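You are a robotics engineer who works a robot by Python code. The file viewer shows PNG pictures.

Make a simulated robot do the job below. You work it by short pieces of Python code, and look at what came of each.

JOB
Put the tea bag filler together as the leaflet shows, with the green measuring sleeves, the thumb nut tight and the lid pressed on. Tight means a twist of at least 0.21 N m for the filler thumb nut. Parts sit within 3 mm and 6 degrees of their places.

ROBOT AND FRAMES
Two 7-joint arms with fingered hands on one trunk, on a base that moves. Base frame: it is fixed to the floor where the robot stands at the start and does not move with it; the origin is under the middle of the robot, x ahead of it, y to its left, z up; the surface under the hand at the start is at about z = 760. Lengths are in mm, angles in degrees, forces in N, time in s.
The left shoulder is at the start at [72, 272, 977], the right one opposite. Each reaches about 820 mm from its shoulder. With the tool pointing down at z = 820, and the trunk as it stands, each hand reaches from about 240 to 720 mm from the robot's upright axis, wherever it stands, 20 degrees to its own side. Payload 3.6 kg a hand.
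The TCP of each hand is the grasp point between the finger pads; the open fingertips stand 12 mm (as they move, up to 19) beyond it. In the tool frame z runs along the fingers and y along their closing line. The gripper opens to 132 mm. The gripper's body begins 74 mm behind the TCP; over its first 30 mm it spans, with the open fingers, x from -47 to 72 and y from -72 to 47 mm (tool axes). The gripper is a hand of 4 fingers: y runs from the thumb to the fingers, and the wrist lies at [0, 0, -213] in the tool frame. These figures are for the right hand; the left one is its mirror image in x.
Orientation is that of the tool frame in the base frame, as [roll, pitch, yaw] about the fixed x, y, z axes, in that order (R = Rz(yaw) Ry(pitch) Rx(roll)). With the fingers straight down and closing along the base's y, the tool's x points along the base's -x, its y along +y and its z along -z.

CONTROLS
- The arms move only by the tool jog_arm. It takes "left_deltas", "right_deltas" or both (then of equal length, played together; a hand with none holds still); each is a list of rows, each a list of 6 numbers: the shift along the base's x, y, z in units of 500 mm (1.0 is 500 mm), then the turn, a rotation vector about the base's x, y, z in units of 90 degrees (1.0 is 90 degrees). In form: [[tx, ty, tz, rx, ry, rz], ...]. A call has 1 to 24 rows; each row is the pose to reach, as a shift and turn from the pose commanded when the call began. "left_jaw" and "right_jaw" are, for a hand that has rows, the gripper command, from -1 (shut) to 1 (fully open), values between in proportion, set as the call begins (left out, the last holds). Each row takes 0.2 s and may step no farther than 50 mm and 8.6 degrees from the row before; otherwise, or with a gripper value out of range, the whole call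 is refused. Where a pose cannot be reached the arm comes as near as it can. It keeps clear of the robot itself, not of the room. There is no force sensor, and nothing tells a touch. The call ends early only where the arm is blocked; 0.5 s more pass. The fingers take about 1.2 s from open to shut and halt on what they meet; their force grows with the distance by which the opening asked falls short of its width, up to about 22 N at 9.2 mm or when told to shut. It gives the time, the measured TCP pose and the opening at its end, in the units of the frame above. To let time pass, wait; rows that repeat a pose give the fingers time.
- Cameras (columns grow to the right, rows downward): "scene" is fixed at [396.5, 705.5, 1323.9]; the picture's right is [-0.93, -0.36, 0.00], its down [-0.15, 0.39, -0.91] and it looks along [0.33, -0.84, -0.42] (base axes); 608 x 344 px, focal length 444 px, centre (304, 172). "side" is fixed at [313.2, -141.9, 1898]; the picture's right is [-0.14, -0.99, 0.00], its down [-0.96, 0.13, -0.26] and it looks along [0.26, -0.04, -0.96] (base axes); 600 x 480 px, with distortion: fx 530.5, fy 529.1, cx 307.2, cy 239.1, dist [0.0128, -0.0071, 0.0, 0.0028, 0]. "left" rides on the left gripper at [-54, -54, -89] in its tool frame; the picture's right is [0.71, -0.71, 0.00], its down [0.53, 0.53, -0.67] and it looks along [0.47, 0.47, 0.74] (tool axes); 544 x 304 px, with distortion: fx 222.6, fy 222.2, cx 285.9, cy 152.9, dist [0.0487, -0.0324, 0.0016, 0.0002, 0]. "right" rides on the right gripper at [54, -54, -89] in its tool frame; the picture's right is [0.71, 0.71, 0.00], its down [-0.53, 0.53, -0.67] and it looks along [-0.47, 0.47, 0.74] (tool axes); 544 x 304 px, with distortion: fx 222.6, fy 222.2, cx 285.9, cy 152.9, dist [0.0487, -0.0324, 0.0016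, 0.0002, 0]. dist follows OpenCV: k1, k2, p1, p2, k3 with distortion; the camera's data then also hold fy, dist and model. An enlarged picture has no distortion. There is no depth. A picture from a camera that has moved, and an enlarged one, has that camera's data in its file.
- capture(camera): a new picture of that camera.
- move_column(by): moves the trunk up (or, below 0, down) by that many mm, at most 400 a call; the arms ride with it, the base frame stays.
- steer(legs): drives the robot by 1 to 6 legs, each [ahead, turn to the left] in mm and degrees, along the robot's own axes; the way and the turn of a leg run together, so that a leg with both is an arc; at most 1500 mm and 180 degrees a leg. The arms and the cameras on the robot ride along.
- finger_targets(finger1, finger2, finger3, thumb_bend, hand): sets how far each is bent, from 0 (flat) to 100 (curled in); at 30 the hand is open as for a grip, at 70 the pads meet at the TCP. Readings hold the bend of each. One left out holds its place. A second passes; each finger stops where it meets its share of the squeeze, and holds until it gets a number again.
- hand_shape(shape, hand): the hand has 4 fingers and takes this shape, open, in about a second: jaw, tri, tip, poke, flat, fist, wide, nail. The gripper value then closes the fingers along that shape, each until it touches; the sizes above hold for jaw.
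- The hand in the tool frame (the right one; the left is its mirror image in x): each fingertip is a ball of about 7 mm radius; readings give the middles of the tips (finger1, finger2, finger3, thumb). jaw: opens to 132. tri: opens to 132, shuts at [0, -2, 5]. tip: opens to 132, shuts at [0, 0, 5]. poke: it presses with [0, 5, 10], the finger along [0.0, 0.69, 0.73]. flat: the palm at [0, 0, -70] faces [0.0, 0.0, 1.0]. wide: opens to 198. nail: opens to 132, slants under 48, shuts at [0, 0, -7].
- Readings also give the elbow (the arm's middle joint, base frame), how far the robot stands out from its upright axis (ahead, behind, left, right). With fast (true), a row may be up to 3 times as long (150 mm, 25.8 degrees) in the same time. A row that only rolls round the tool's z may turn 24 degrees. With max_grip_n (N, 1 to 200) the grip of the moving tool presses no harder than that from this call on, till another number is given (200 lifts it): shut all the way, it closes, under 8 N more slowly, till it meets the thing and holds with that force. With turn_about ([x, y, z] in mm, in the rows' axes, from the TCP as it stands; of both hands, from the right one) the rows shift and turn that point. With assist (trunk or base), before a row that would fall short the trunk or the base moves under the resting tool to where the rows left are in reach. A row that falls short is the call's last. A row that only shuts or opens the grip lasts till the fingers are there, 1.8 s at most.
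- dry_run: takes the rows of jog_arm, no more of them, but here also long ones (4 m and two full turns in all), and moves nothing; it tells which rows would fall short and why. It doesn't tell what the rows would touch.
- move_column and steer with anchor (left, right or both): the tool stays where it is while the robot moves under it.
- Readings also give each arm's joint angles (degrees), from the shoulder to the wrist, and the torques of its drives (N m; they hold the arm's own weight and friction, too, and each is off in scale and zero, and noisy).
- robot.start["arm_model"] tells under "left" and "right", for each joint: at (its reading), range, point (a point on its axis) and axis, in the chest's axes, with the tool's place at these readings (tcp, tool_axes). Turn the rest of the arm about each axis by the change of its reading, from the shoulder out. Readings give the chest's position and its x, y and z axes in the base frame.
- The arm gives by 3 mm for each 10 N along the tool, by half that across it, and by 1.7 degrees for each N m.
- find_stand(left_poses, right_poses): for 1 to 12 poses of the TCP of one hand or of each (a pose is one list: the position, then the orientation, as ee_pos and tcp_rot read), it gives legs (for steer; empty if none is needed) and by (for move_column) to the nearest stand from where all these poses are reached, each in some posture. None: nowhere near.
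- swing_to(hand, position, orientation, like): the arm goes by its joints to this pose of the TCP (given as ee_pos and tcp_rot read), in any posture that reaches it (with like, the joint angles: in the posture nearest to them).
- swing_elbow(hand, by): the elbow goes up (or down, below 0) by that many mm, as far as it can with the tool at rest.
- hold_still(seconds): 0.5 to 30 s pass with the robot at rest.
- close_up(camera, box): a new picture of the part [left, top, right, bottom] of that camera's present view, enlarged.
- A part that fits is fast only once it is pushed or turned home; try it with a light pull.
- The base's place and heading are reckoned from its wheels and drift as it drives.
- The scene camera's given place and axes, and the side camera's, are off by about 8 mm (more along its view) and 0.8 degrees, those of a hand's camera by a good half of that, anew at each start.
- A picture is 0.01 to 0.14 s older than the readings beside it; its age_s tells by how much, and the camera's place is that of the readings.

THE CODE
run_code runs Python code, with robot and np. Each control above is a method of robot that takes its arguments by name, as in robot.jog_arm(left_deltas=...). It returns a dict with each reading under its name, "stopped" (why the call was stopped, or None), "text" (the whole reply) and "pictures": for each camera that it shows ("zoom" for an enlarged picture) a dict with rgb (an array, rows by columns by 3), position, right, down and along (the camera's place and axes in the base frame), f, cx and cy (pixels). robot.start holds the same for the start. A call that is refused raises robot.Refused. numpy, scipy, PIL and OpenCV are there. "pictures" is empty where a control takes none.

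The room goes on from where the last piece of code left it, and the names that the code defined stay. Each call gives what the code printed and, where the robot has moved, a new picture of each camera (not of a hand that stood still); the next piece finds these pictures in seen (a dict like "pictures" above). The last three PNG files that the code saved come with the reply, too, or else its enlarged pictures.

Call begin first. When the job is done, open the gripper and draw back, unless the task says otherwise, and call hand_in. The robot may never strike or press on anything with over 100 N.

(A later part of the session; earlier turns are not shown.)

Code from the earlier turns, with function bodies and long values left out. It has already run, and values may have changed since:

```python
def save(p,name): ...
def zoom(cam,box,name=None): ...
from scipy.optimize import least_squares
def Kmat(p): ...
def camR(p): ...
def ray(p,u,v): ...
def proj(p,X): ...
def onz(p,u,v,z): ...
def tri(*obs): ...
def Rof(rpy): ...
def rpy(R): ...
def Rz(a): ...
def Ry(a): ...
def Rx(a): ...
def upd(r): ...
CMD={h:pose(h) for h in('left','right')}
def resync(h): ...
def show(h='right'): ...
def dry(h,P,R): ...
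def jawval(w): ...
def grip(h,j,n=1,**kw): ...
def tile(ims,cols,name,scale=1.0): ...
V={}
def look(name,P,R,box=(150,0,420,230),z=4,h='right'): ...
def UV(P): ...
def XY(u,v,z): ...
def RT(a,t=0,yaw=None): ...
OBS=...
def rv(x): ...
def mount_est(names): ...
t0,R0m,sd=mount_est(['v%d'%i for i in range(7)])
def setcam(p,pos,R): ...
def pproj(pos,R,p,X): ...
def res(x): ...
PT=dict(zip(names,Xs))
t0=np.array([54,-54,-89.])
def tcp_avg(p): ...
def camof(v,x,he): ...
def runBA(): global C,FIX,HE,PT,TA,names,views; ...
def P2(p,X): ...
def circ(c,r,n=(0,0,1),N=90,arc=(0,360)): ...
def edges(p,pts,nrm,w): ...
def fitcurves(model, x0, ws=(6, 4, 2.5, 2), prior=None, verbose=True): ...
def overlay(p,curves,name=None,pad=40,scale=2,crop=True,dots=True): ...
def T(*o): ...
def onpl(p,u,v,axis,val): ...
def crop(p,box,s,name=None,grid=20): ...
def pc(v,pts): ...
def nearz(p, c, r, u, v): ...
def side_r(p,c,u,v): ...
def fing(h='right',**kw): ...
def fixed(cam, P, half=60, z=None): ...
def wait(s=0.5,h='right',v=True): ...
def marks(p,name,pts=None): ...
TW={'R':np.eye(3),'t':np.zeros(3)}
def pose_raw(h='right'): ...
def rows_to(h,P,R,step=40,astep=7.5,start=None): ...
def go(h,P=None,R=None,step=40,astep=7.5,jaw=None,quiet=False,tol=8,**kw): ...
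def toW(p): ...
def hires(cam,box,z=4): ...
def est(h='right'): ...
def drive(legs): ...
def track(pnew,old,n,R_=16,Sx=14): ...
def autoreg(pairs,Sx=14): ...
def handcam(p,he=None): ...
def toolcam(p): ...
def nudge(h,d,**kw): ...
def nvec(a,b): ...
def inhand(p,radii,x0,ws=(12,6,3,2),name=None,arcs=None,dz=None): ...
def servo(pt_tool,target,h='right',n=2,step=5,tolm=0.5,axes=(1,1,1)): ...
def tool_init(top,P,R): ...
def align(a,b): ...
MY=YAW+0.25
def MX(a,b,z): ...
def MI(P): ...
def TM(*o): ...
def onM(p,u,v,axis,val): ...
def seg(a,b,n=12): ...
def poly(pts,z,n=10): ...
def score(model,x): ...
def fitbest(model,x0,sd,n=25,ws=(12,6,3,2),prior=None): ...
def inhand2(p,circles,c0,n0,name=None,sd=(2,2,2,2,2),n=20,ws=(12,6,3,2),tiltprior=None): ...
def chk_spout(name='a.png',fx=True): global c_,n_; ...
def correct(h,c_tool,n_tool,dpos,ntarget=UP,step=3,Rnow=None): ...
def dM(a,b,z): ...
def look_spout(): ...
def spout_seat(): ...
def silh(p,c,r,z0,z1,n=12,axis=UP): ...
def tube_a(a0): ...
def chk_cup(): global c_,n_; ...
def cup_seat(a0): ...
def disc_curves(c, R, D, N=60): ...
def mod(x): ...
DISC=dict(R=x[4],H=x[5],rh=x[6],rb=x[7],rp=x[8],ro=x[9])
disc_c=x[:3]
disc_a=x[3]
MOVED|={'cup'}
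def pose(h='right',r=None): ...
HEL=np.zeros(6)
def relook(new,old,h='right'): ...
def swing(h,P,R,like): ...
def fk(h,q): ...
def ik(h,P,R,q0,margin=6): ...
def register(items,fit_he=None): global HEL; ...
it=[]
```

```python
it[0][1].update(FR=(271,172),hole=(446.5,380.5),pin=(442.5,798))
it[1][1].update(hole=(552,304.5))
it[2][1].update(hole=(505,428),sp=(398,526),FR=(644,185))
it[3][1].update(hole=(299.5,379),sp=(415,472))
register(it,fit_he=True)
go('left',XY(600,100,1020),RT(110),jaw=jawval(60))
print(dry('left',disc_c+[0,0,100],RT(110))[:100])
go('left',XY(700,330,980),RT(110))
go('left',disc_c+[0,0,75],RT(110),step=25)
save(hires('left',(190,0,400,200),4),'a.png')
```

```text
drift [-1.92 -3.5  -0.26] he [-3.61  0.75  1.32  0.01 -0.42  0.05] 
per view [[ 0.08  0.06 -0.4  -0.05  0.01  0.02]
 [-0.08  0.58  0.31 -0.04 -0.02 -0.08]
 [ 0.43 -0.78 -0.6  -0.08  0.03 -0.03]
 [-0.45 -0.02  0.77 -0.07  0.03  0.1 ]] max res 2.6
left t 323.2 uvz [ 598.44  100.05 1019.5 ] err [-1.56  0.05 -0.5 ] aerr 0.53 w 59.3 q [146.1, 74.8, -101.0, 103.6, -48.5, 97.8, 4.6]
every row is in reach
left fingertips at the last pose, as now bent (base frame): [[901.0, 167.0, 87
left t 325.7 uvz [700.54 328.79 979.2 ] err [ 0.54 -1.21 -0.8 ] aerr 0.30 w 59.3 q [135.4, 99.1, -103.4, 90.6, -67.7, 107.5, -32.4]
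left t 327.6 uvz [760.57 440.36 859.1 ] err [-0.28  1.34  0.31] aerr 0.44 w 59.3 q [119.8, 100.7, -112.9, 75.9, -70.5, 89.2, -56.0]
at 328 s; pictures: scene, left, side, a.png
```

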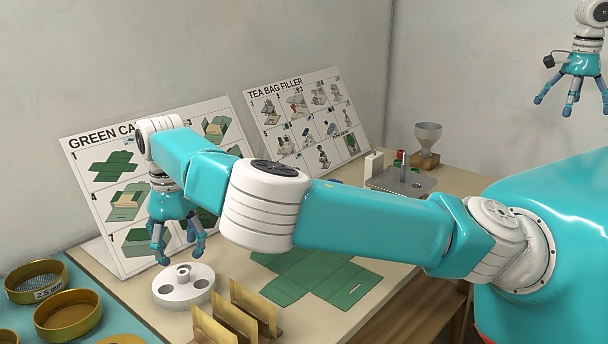

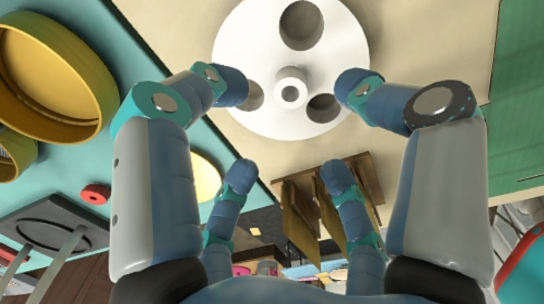

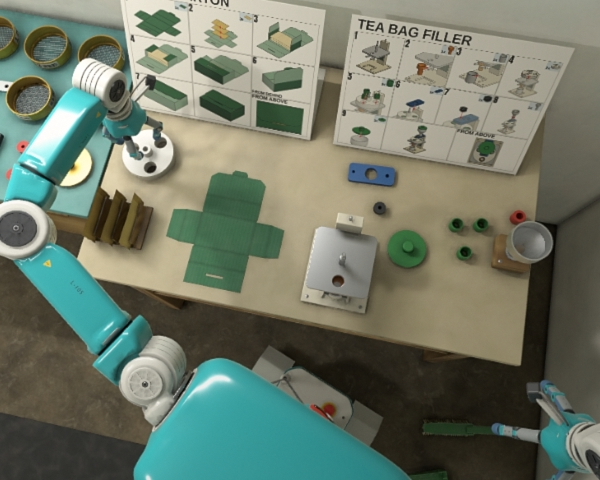

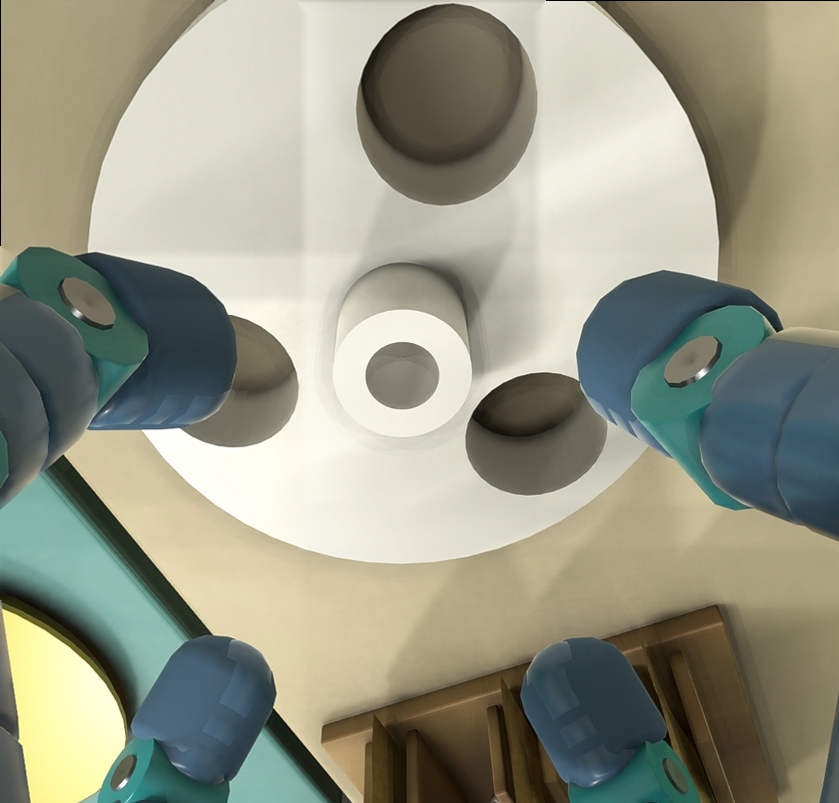

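```python
ph=hires('left',(190,0,400,200),4); p=handcam(ph)
mod=lambda x:[(p,c) for c in disc_curves(x[:3],Rz(MY+x[3]),DISC)]
x=fitbest(mod,np.r_[disc_c,disc_a],(2,2,1,1),n=12); print(UV(x[:3]),x[3],'tcp',UV(p['T'][0]))
rel=x[:3]+[0,0,17.5]-p['T'][0]; disc_c2=x[:3]
nudge('left',rel+[0,0,12],step=15,quiet=True); nudge('left',[0,0,-12],step=6)
def disc_inhand(c0,R0,name='a.png',box=(170,40,420,230),sd=(1.5,1.5,1.5,1,1,1),n=10,h='left'):
    ph=hires(h,box,4); q=toolcam(ph)
    mod=lambda x:[(q,c) for c in disc_curves(x[:3],rv(x[3:])@R0,DISC)]
    x=fitbest(mod,np.r_[c0,0,0,0],sd,n=n); Rd=rv(x[3:])@R0; P,R=tcp_avg(ph); Rw=Rz(-MY)@R@Rd
    print('disc in tool',x[:3],'| machine frame: centre',MI(P+R@x[:3]),'tilt',Rw[:2,2]*57.3,'turn %.1f'%np.degrees(np.arctan2(Rw[1,0],Rw[0,0])))
    if name: overlay(q,[c for _,c in mod(x)],name,crop=False,scale=1)
    return x[:3],Rd,ph
P,R=est('left'); dc_,dR_,ph=disc_inhand(R.T@(disc_c2-P),R.T@Rz(MY+x[3]))
```

```text
score 0.67 hits 9 [760.05 440.36 784.67] 83.99875981762851 tcp [760.84 440.03 859.32]
left t 330.2 uvz [761.05 440.21 803.3 ] err [0.98 0.85 1.66] aerr 0.41 w 59.3 q [112.4, 100.7, -114.0, 79.0, -69.5, 80.1, -55.6]
   score 0.54 hits 9 disc in tool [ 0.46  0.7  18.88] | machine frame: centre [184.34 479.88 784.13] tilt [ 0.18 -0.14] turn 84.0
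at 330 s; pictures: scene, left, side, a.png
```

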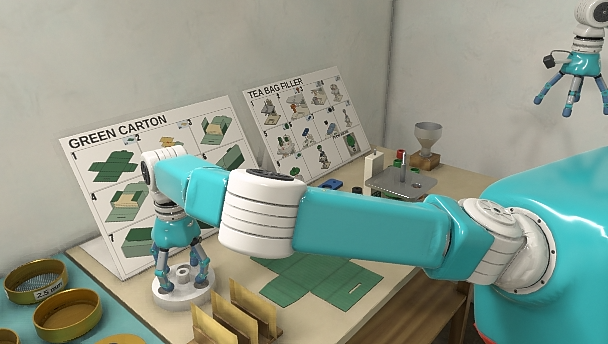

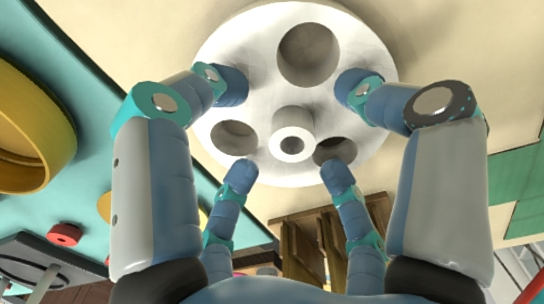

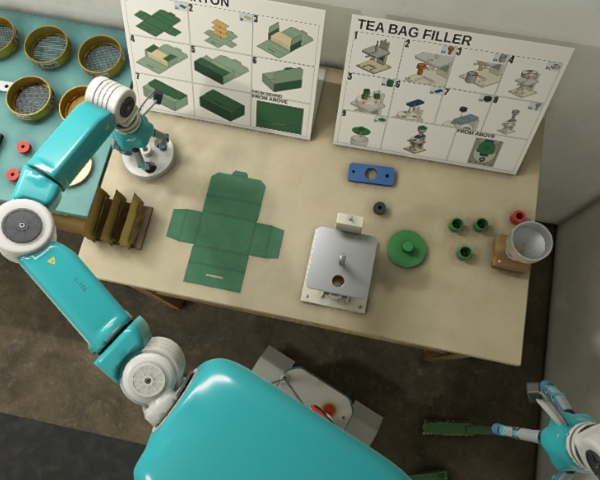

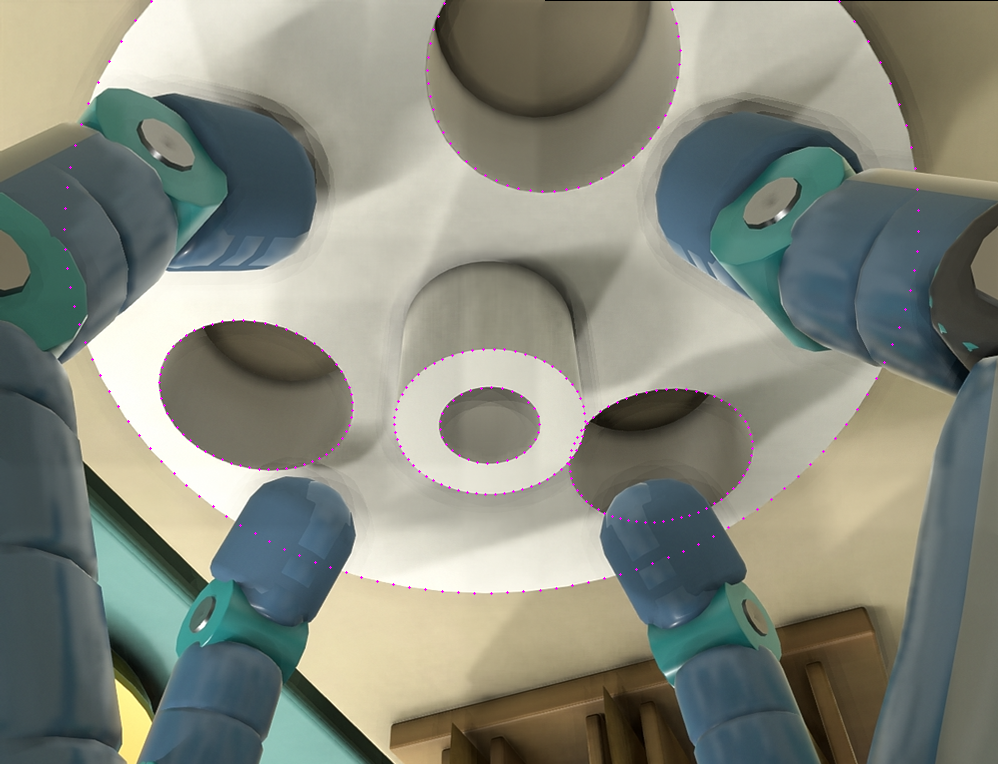

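```python
nudge('left',[0,0,-2.5]+est('left')[1]@np.array([0.4,0.6,0]),step=3,jaw=jawval(38),max_grip_n=16); wait(.5,'left')
grip('left',-1); wait(1,'left')
dc_,dR_,ph=disc_inhand(dc_-[0.4,.6,2.5],dR_,None)
nudge('left',[0,0,20],step=5); wait(1,'left')
dc_,dR_,ph=disc_inhand(dc_,dR_)
```

```text
left t 331.5 uvz [758.96 440.12 800.7 ] err [-0.67  1.34  1.56] aerr 0.32 w 37.0 q [115.8, 100.7, -118.4, 79.6, -69.0, 78.9, -55.5]
w 37.7 bend [59.0, 59.0, 58.0, 59.0] tips [[-24.6, 0.3, 5.2], [0.0, 25.1, 4.9], [25.7, -0.4, 6.5], [0.2, -25.1, 4.6]]
left width 18.9 bend [65.0, 65.0, 65.0, 64.0] tips [[-16.2, -0.5, 4.7], [-0.2, 15.9, 3.6], [15.4, -0.4, 4.4], [0.3, -14.9, 4.8]]
w 18.9 bend [65.0, 65.0, 65.0, 64.0] tips [[-16.2, -0.5, 4.7], [-0.2, 15.9, 3.6], [15.4, -0.4, 4.4], [0.3, -14.9, 4.8]]
   score 0.34 hits 4 disc in tool [-0.14 -0.95 15.13] | machine frame: centre [184.1  479.9  783.65] tilt [ 0.18 -0.12] turn 85.9
left t 335.7 uvz [759.59 440.13 819.1 ] err [-0.04  1.35 -0.04] aerr 0.32 w 18.9 q [117.6, 100.9, -117.0, 78.7, -69.5, 82.3, -55.6]
w 18.9 bend [65.0, 65.0, 65.0, 64.0] tips [[-16.2, -0.5, 4.7], [-0.2, 15.9, 3.6], [15.4, -0.4, 4.4], [0.3, -14.9, 4.8]]
   score 0.39 hits 2 disc in tool [-0.24 -0.87 15.17] | machine frame: centre [184.54 480.81 803.85] tilt [ 0.68 -0.5 ] turn 89.7
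at 337 s; pictures: scene, left, side, a.png
```

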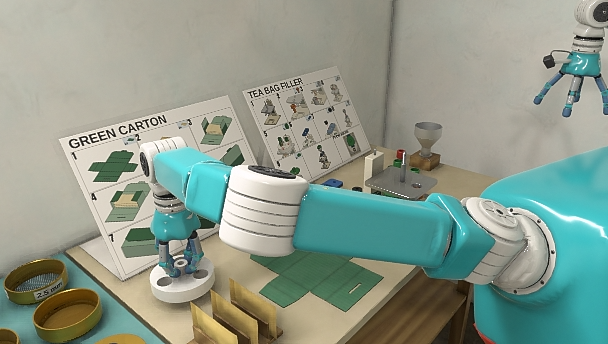

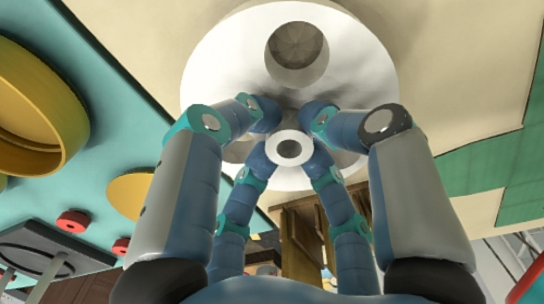

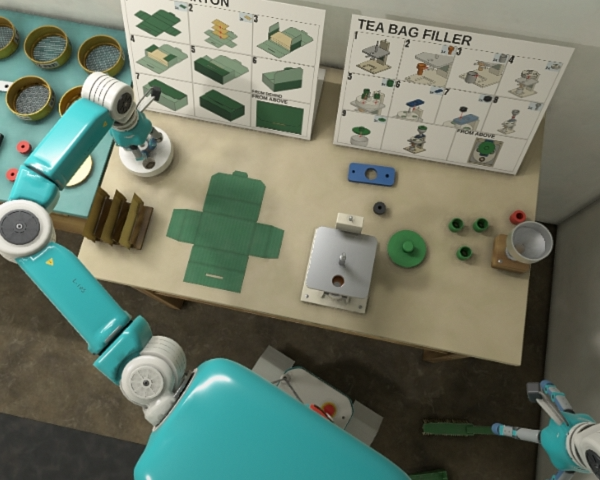

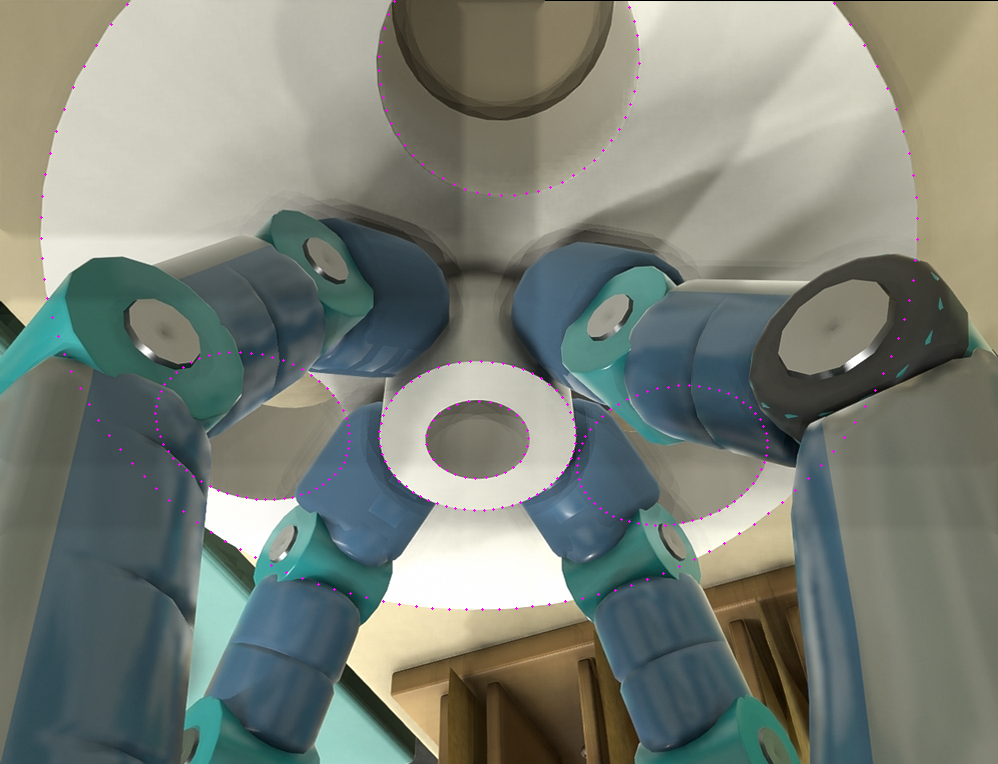

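```python
Pc,Rc_=CMD['left']
go('left',Pc+[0,0,130],step=20)
go('left',XY(690,320,1010),step=25)
Rl=Rz(-29.7)@Rc_
go('left',XY(600,90,1010),Rl,step=25,astep=4)
go('left',MX(0,0,1010),Rl,step=20); wait(1,'left')
dc_,dR_,ph=disc_inhand(dc_,dR_,box=(100,0,500,230),sd=(1,1,1,1,1,3),name=None)
p=handcam(ph)
def rrect(a0,a1,b,r,z):
    o=[seg(MX(a0,-b+r,z),MX(a0,b-r,z),30),seg(MX(a1,-b+r,z),MX(a1,b-r,z),30),seg(MX(a0+r,b,z),MX(a1-r,b,z),30),seg(MX(a0+r,-b,z),MX(a1-r,-b,z),30)]
    return o
COL=poly([(66.5,-25),(88.5,-25),(88.5,25),(66.5,25),(66.5,-25)],916.3,14)
overlay(p,rrect(-62.2,64,61.7,10,872)+COL+[circ(MX(77.1,-.2,932.7),2.2,N=12),circ(MX(0,0,944.3),3.2,N=12)],'a.png',crop=False,scale=1)
save(fixed('scene',MX(0,0,950),70),'b.png')
```

```text
left t 338.5 uvz [758.66 439.17 949.9 ] err [-0.98  0.39  0.76] aerr 0.32 w 18.9 q [129.1, 97.7, -109.8, 66.9, -72.6, 103.1, -58.2]
left t 340.3 uvz [ 688.17  319.93 1012.  ] err [-1.83 -0.07  2.  ] aerr 0.34 w 18.9 q [142.1, 97.5, -105.6, 89.4, -65.7, 111.6, -30.5]
left t 342.7 uvz [ 598.91   91.1  1008.9 ] err [-1.09  1.1  -1.1 ] aerr 0.41 w 18.9 q [143.2, 73.9, -98.4, 104.6, -49.7, 96.7, -22.8]
left t 345.3 uvz [ 578.03  -41.03 1009.4 ] err [ 0.33 -0.36 -0.6 ] aerr 0.31 w 18.9 q [142.6, 51.5, -95.6, 90.7, -46.6, 92.6, -15.2]
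w 18.9 bend [65.0, 65.0, 66.0, 64.0] tips [[-16.2, -0.5, 4.7], [0.0, 15.6, 3.2], [15.4, -0.4, 4.4], [0.3, -14.9, 4.8]]
   score 0.46 hits 9 disc in tool [-0.21 -0.92 15.09] | machine frame: centre [  0.61   1.11 994.78] tilt [ 0.11 -0.86] turn 61.7
at 346 s; pictures: scene, left, side, a.png, b.png
```

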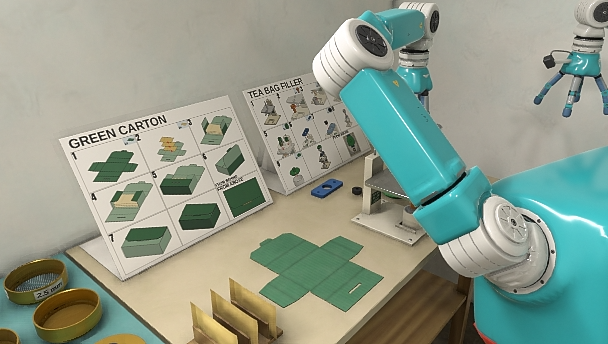

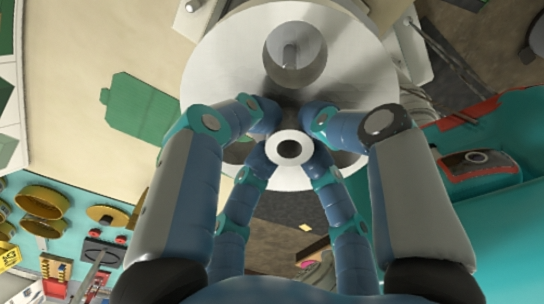

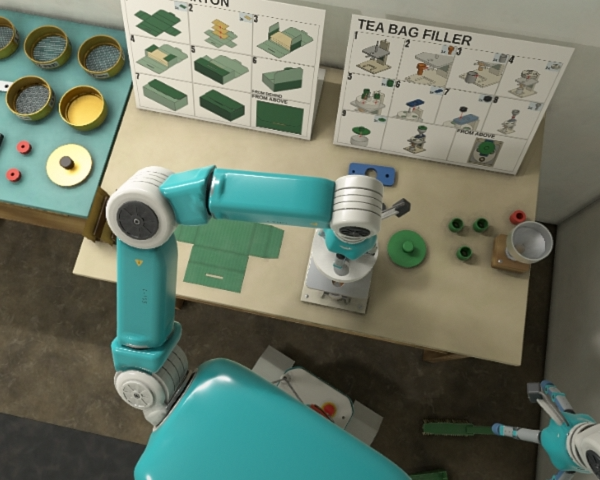

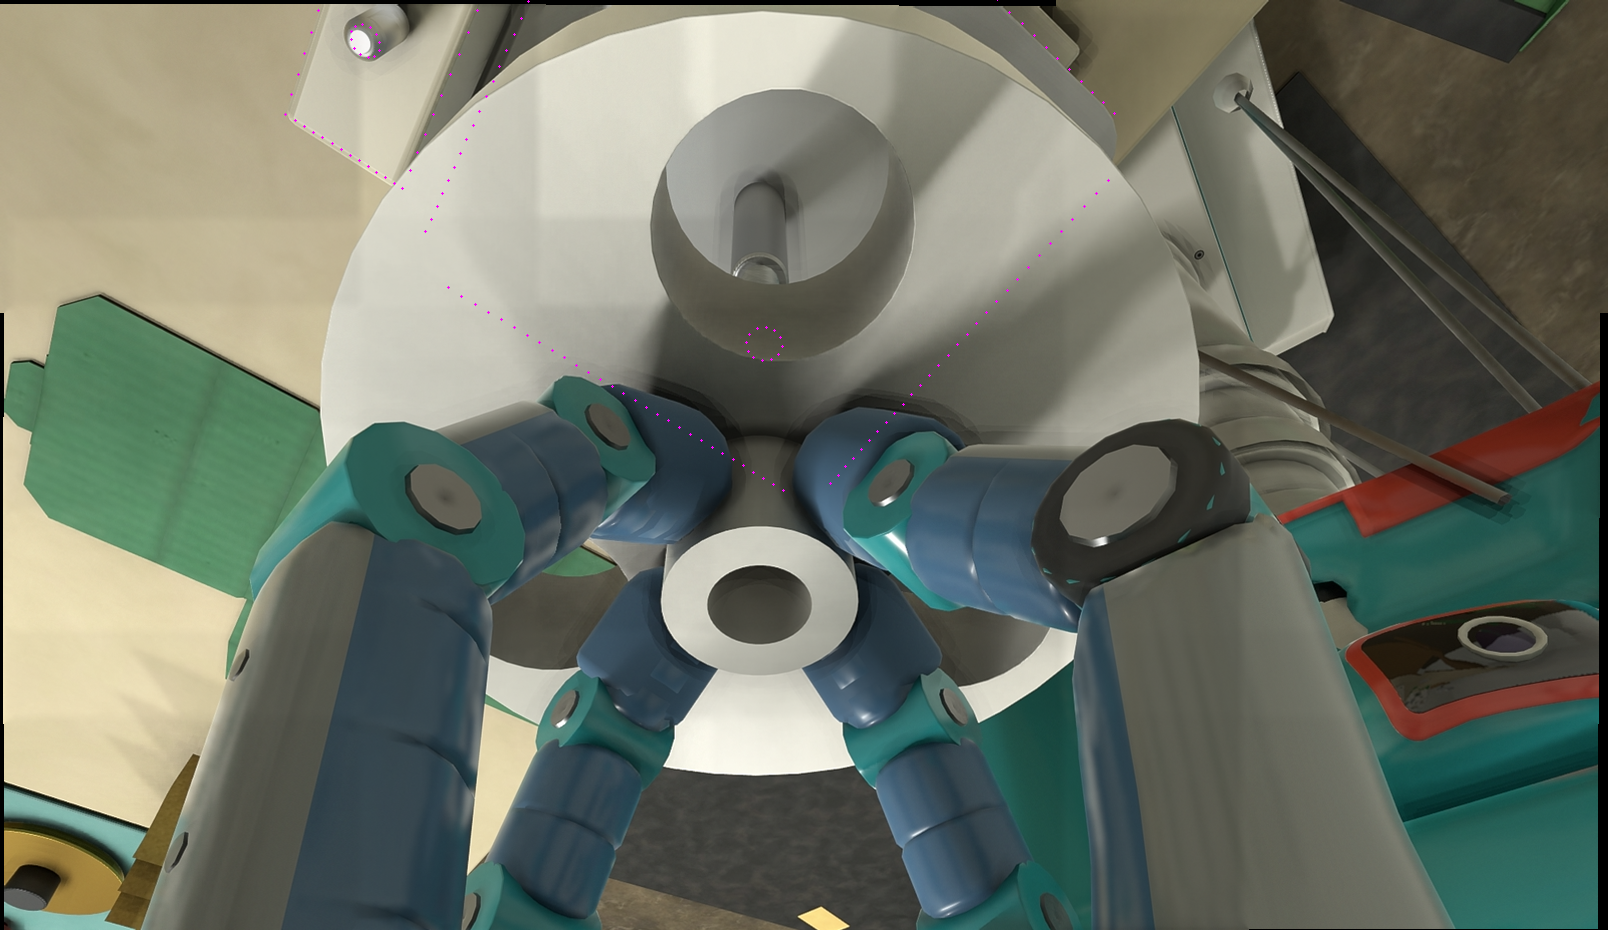

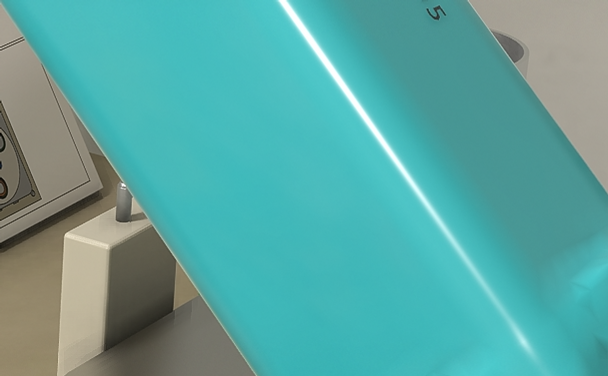

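```python
def place_corr(h,c_tool,R_tool,Rwant,dpos,Rnow,step=3):
    dR=Rwant@(Rnow@R_tool).T; Pc,Rc=CMD[h]; piv=Pc+Rc@c_tool
    return go(h,piv-dR@Rc@c_tool+dpos,dR@Rc,step=step,astep=2)
place_corr('left',dc_,dR_,Rz(MY+60),dM(-0.6,-1.1,-20),tcp_avg(ph)[1],step=5); wait(.5,'left',False)
dc_,dR_,ph=disc_inhand(dc_,dR_,box=(130,0,450,200),sd=(.7,.7,.7,.7,.7,1.5),name=None,n=6)
p=handcam(ph); P,R=p['T']
cs=rrect(-62.2,64,61.7,10,872)+COL+[circ(MX(77.1,-.2,932.7),2.2,N=12),circ(MX(0,-.15,872),5.95,N=20)]+silh(p,MX(0,-.15,0),5.95,872,914)+silh(p,MX(77.1,-.2,0),2.97,917,931,6)
overlay(p,cs,'a.png',crop=False,scale=1.2)
q=fixed('side',MX(0,0,970),75); cw=P+R@dc_
overlay(q,disc_curves(cw,R@dR_,DISC),'b.png',crop=False,scale=1.8)
```

```text
left t 347.8 uvz [577.58 -40.65 990.3 ] err [0.5  0.86 0.3 ] aerr 0.37 w 18.9 q [141.5, 52.4, -96.5, 94.2, -47.5, 88.8, -16.1]
   score 0.47 hits 6 disc in tool [-0.19 -0.92 15.07] | machine frame: centre [  0.69   0.88 975.21] tilt [ 0.16 -0.03] turn 60.0
at 348 s; pictures: scene, left, side, a.png, b.png
```

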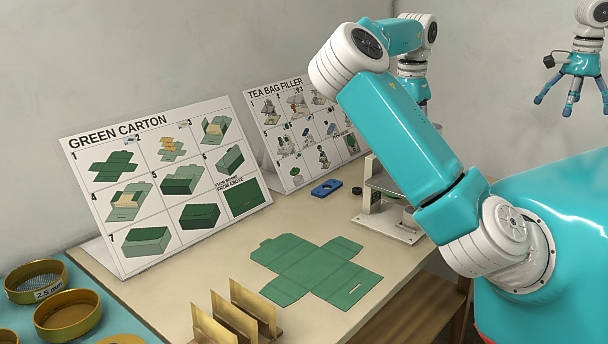

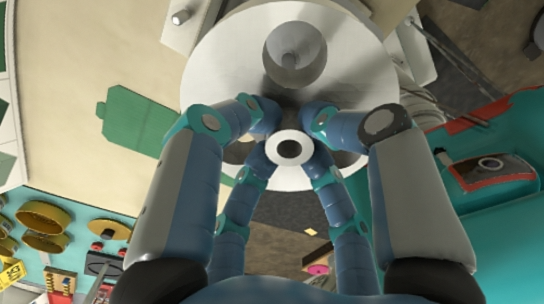

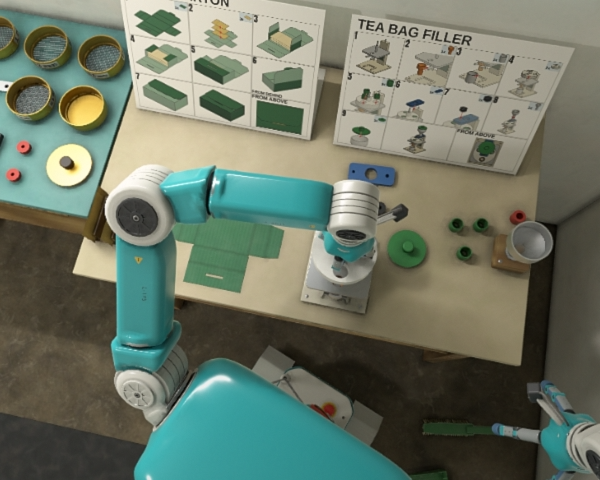

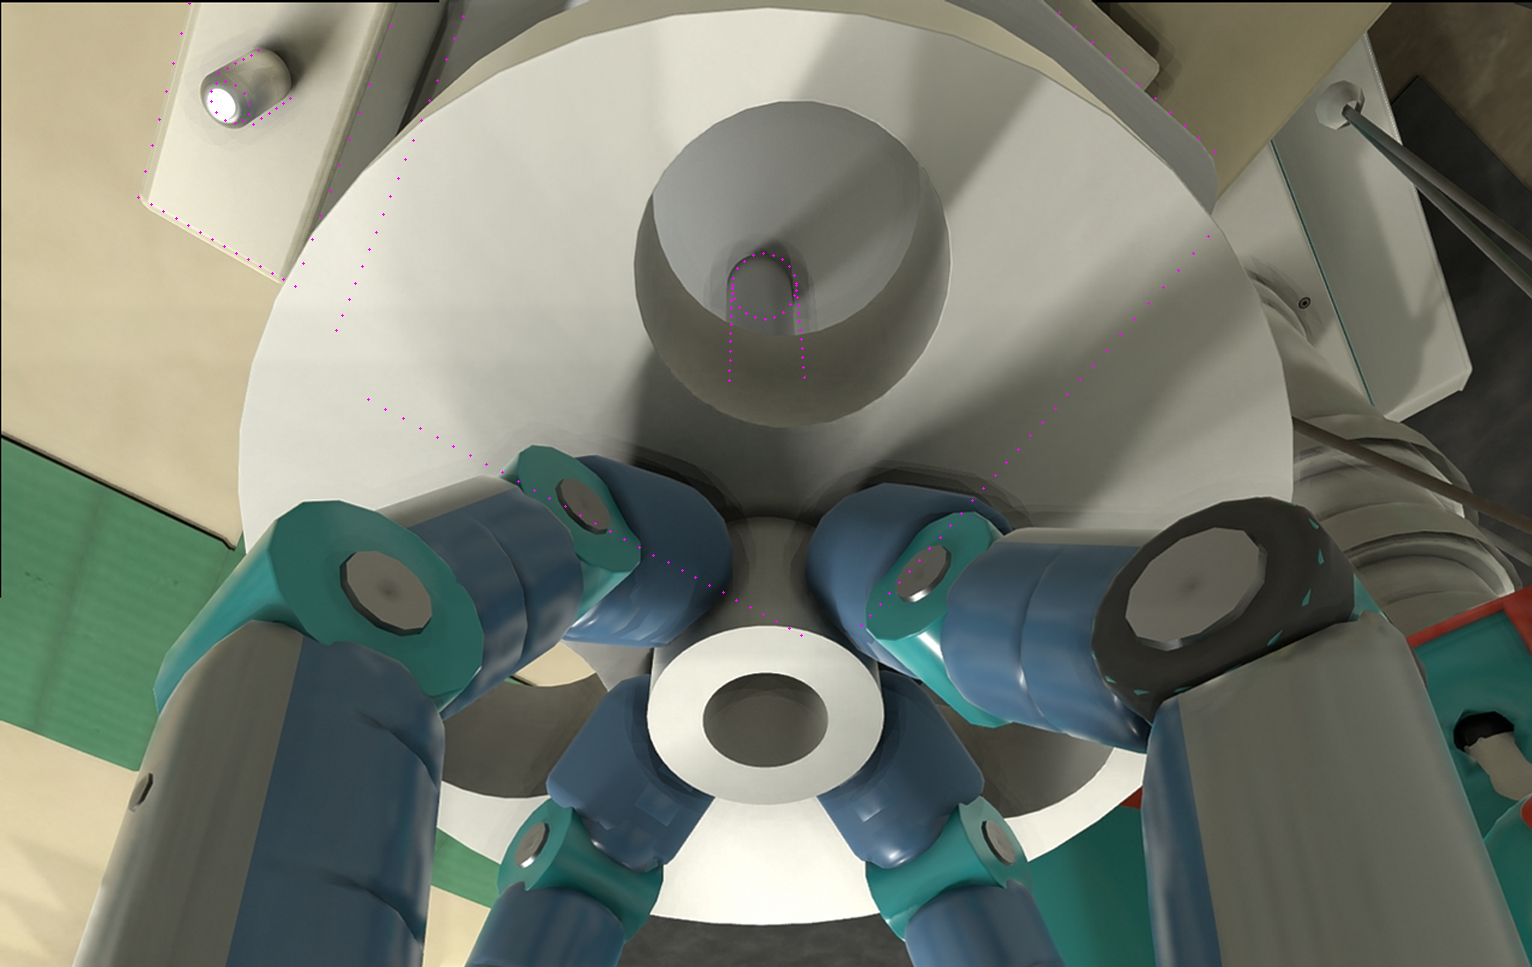

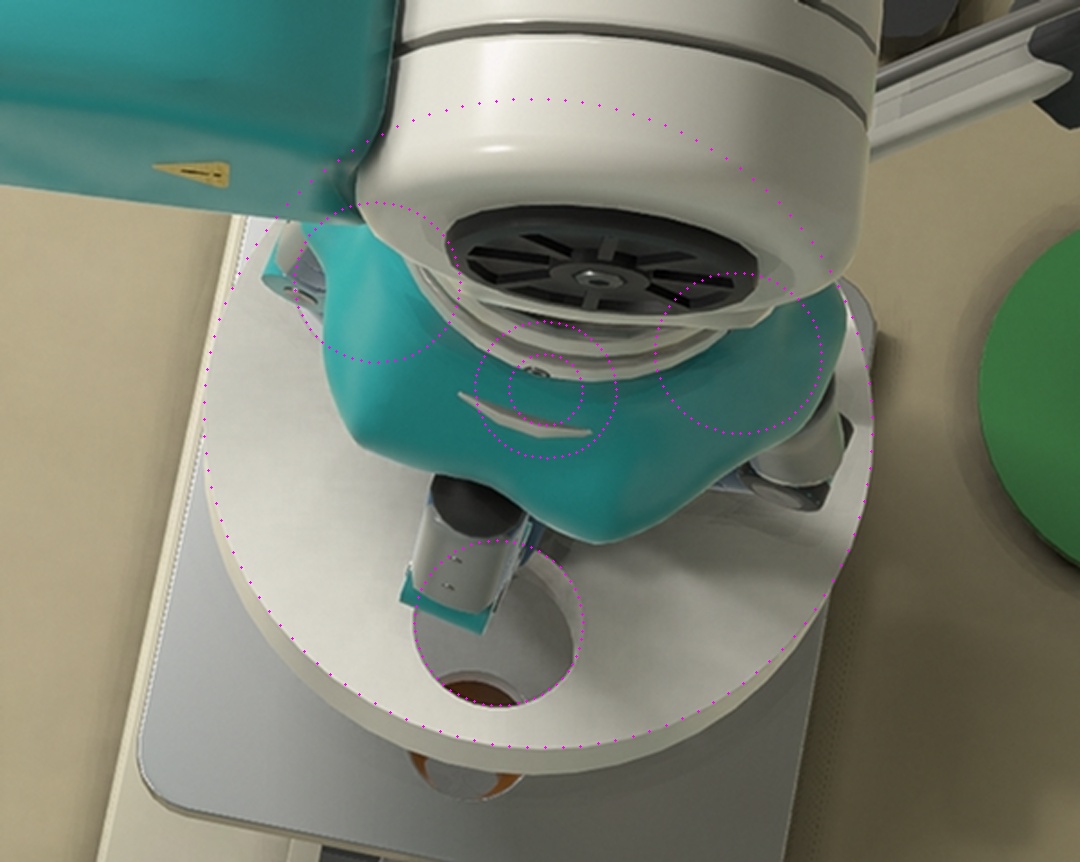

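```python
def disc_side(z):
    q=fixed('side',MX(0,0,z),75)
    def mod(x):
        c=MX(x[0],x[1],z); return [(q,circ(c,58.04,N=100,arc=(85,275))),(q,circ(c+Rz(MY+x[2])@np.array([-37,0,0]),14.47,N=40,arc=(100,300)))]
    x=fitbest(mod,[0,0,0],(.7,.7,1),n=6,ws=(5,3,2)); print('side cam: disc a,b,turn',x)
    overlay(q,[c for _,c in mod(x)],'b.png',crop=False,scale=1.2); return x
x=disc_side(975.2)
nudge('left',dM(-0.5,-0.8,0),quiet=True)
nudge('left',dM(0,0,-31),step=4); wait(.5,'left',False)
dc_,dR_,ph=disc_inhand(dc_,dR_,box=(130,0,450,200),sd=(.7,.7,.7,.7,.7,1.5),name=None,n=5)
p=handcam(ph); P,R=p['T']; overlay(p,cs,'a.png',crop=False,scale=.9)
x=disc_side((P+R@dc_)[2])
```

```text
score 0.69 hits 6 side cam: disc a,b,turn [ 0.5  0.9 -0.2]
left t 351.1 uvz [577.32 -42.33 959.8 ] err [ 0.73 -0.01  0.8 ] aerr 0.34 w 19.0 q [139.1, 52.5, -97.1, 98.1, -49.8, 84.8, -14.2]
   score 0.47 hits 5 disc in tool [-0.18 -0.99 15.1 ] | machine frame: centre [  0.18  -1.68 944.73] tilt [-0.13  0.03] turn 60.1
   score 0.71 hits 6 side cam: disc a,b,turn [-0.09 -0.91 -0.04]
at 352 s; pictures: scene, left, side, a.png, b.png
```

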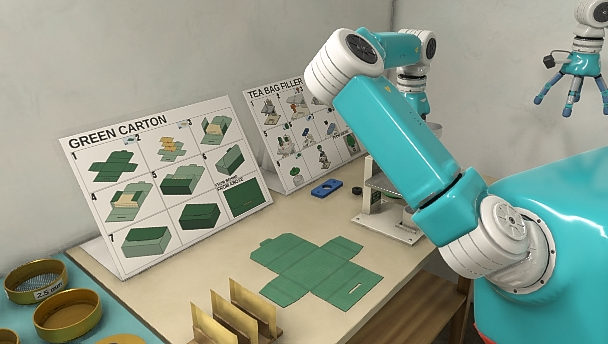

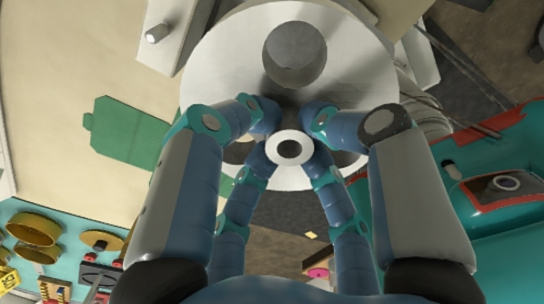

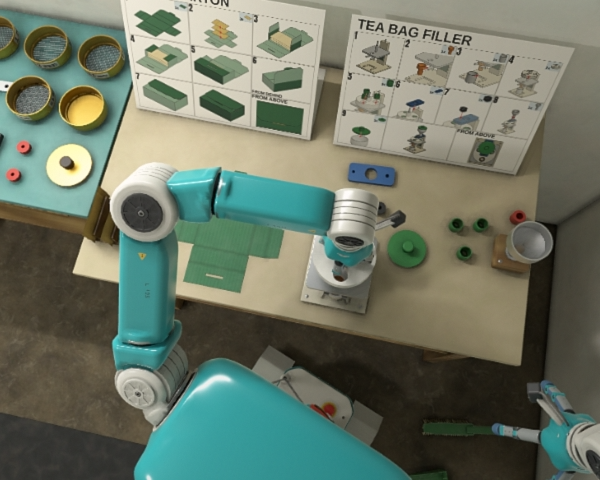

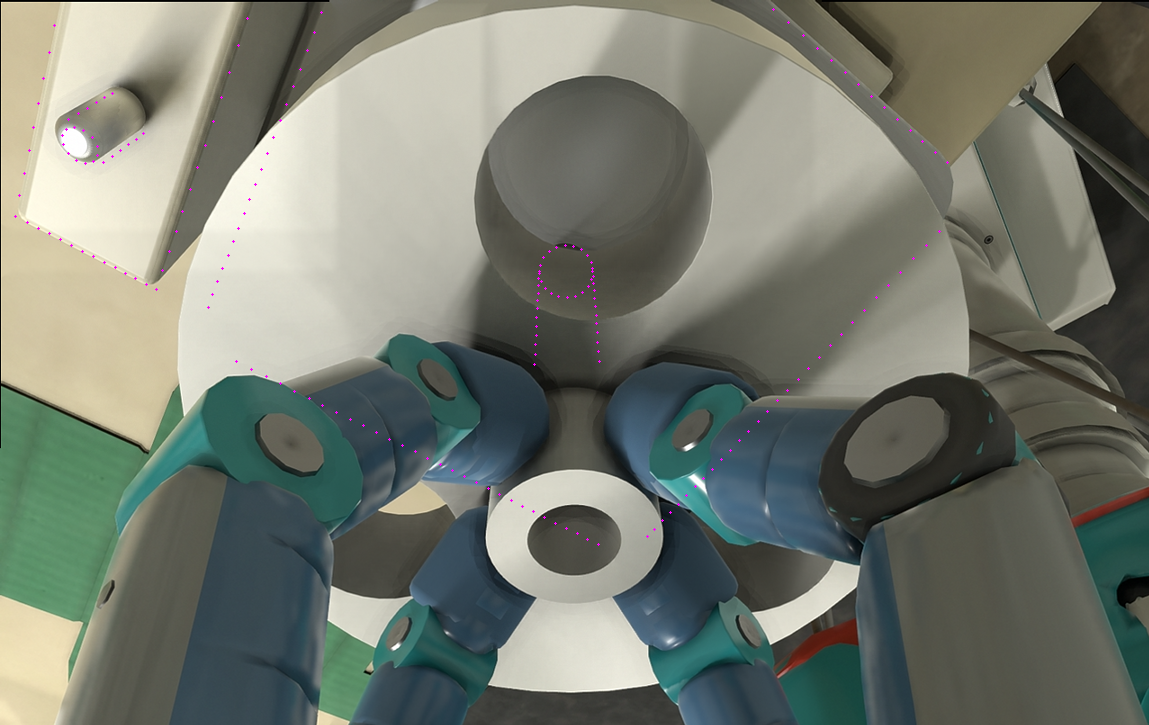

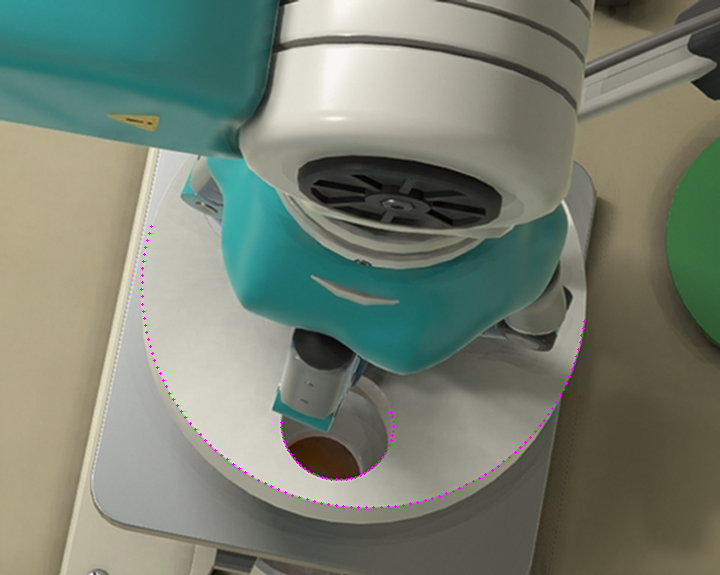

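```python
nudge('left',dM(0.1,0.7,-1),quiet=True); x=disc_side(943.5)
nudge('left',dM(0,0,-8),step=1.5); wait(.5,'left')
dc_,dR_,ph=disc_inhand(dc_,dR_,box=(130,0,450,200),sd=(.7,.7,1.5,.7,.7,1.5),name='a.png',n=8)
P,R=tcp_avg(ph); x=disc_side((P+R@dc_)[2])
```

```text
score 0.70 hits 6 side cam: disc a,b,turn [-0.   -0.16 -0.08]
left t 354.0 uvz [577.95 -40.21 950.7 ] err [1.27 1.41 0.7 ] aerr 0.37 w 18.7 q [138.3, 52.8, -97.4, 99.3, -50.6, 83.7, -13.8]
w 18.7 bend [65.0, 65.0, 66.0, 64.0] tips [[-15.4, 0.4, 5.2], [0.0, 15.6, 3.2], [15.4, -0.4, 4.4], [0.3, -14.9, 4.8]]
   score 0.47 hits 8 disc in tool [-0.17 -1.   15.11] | machine frame: centre [  1.23   0.25 935.55] tilt [-0.22  0.06] turn 60.3
   score 0.69 hits 6 side cam: disc a,b,turn [0.69 0.39 0.16]
at 355 s; pictures: scene, left, side, a.png, b.png
```

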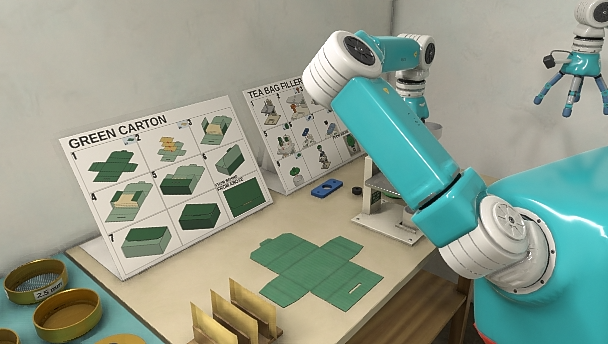

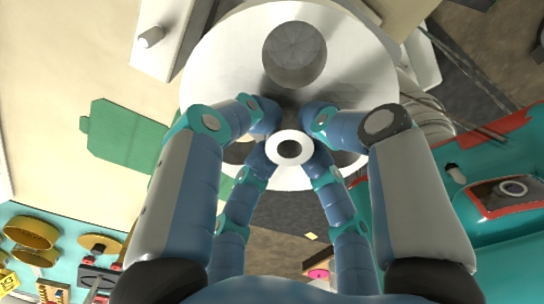

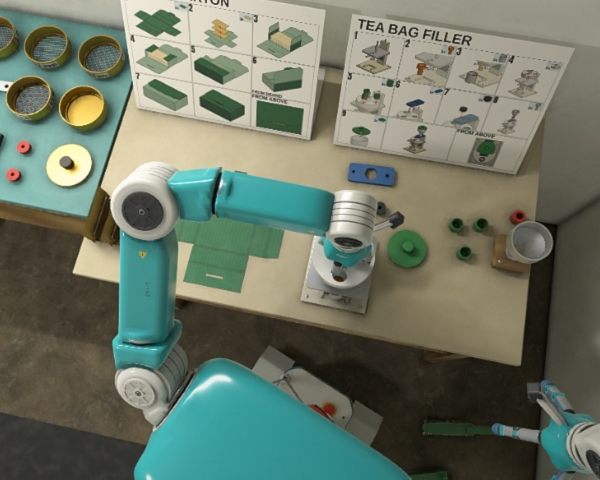

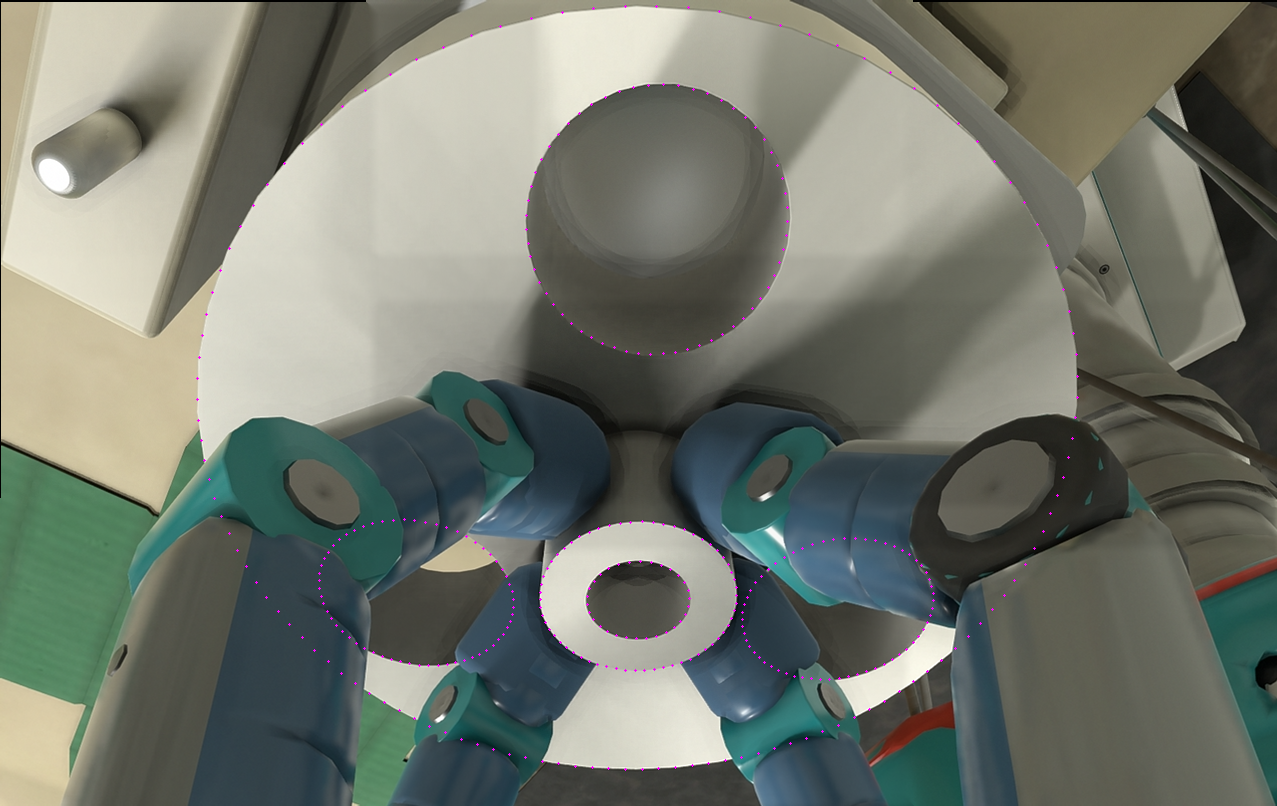

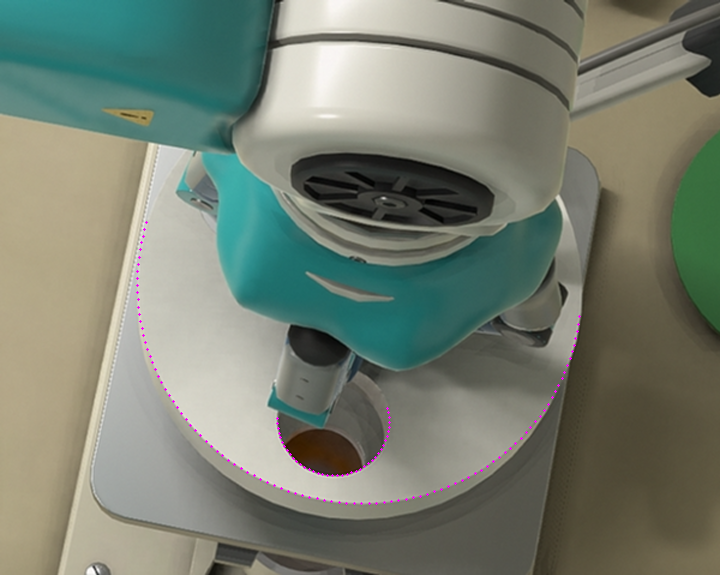

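```python
nudge('left',dM(-0.6,-0.4,-20),step=2.5); wait(.5,'left')
dc_,dR_,ph=disc_inhand(dc_,dR_,box=(130,0,450,200),sd=(.7,.7,1.5,.7,.7,1.5),name=None,n=5)
P,R=tcp_avg(ph); zt=(P+R@dc_)[2]; x=disc_side(zt)
if abs(dc_[2]-15.1)<1:
    nudge('left',dM(-x[0]*.5,-(x[1]+.15)*.5,896.3-zt),step=2.5); wait(.5,'left')
    dc_,dR_,ph=disc_inhand(dc_,dR_,box=(130,0,450,200),sd=(.7,.7,1.5,.7,.7,1.5),name='a.png',n=5)
    P,R=tcp_avg(ph); zt=(P+R@dc_)[2]; x=disc_side(zt)
```

```text
left t 357.6 uvz [576.3  -41.84 928.5 ] err [ 0.22  0.18 -1.5 ] aerr 0.44 w 18.4 q [137.4, 52.4, -99.1, 101.7, -51.8, 80.3, -12.8]
w 18.5 bend [65.0, 65.0, 66.0, 64.0] tips [[-15.4, 0.4, 5.2], [0.0, 15.6, 3.2], [14.4, 0.5, 4.2], [0.3, -14.9, 4.8]]
   score 0.44 hits 5 disc in tool [-0.54 -1.17 15.04] | machine frame: centre [ -0.12  -0.76 914.33] tilt [-1.06 -0.99] turn 61.2
   score 0.75 hits 6 side cam: disc a,b,turn [-0.06 -0.18  0.86]
left t 360.2 uvz [577.02 -41.48 911.  ] err [ 0.91  0.52 -0.97] aerr 0.56 w 18.5 q [136.0, 52.2, -99.7, 103.4, -53.4, 78.2, -11.8]
w 18.5 bend [65.0, 65.0, 66.0, 64.0] tips [[-15.4, 0.4, 5.2], [0.0, 15.6, 3.2], [14.4, 0.5, 4.2], [0.3, -14.9, 4.8]]
   score 0.44 hits 5 disc in tool [-0.43 -1.07 14.92] | machine frame: centre [  0.13  -0.36 896.41] tilt [-0.08 -0.17] turn 61.2
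   score 0.76 hits 6 side cam: disc a,b,turn [ 0.31 -0.14  1.32]
at 361 s; pictures: scene, left, side, a.png, b.png
```

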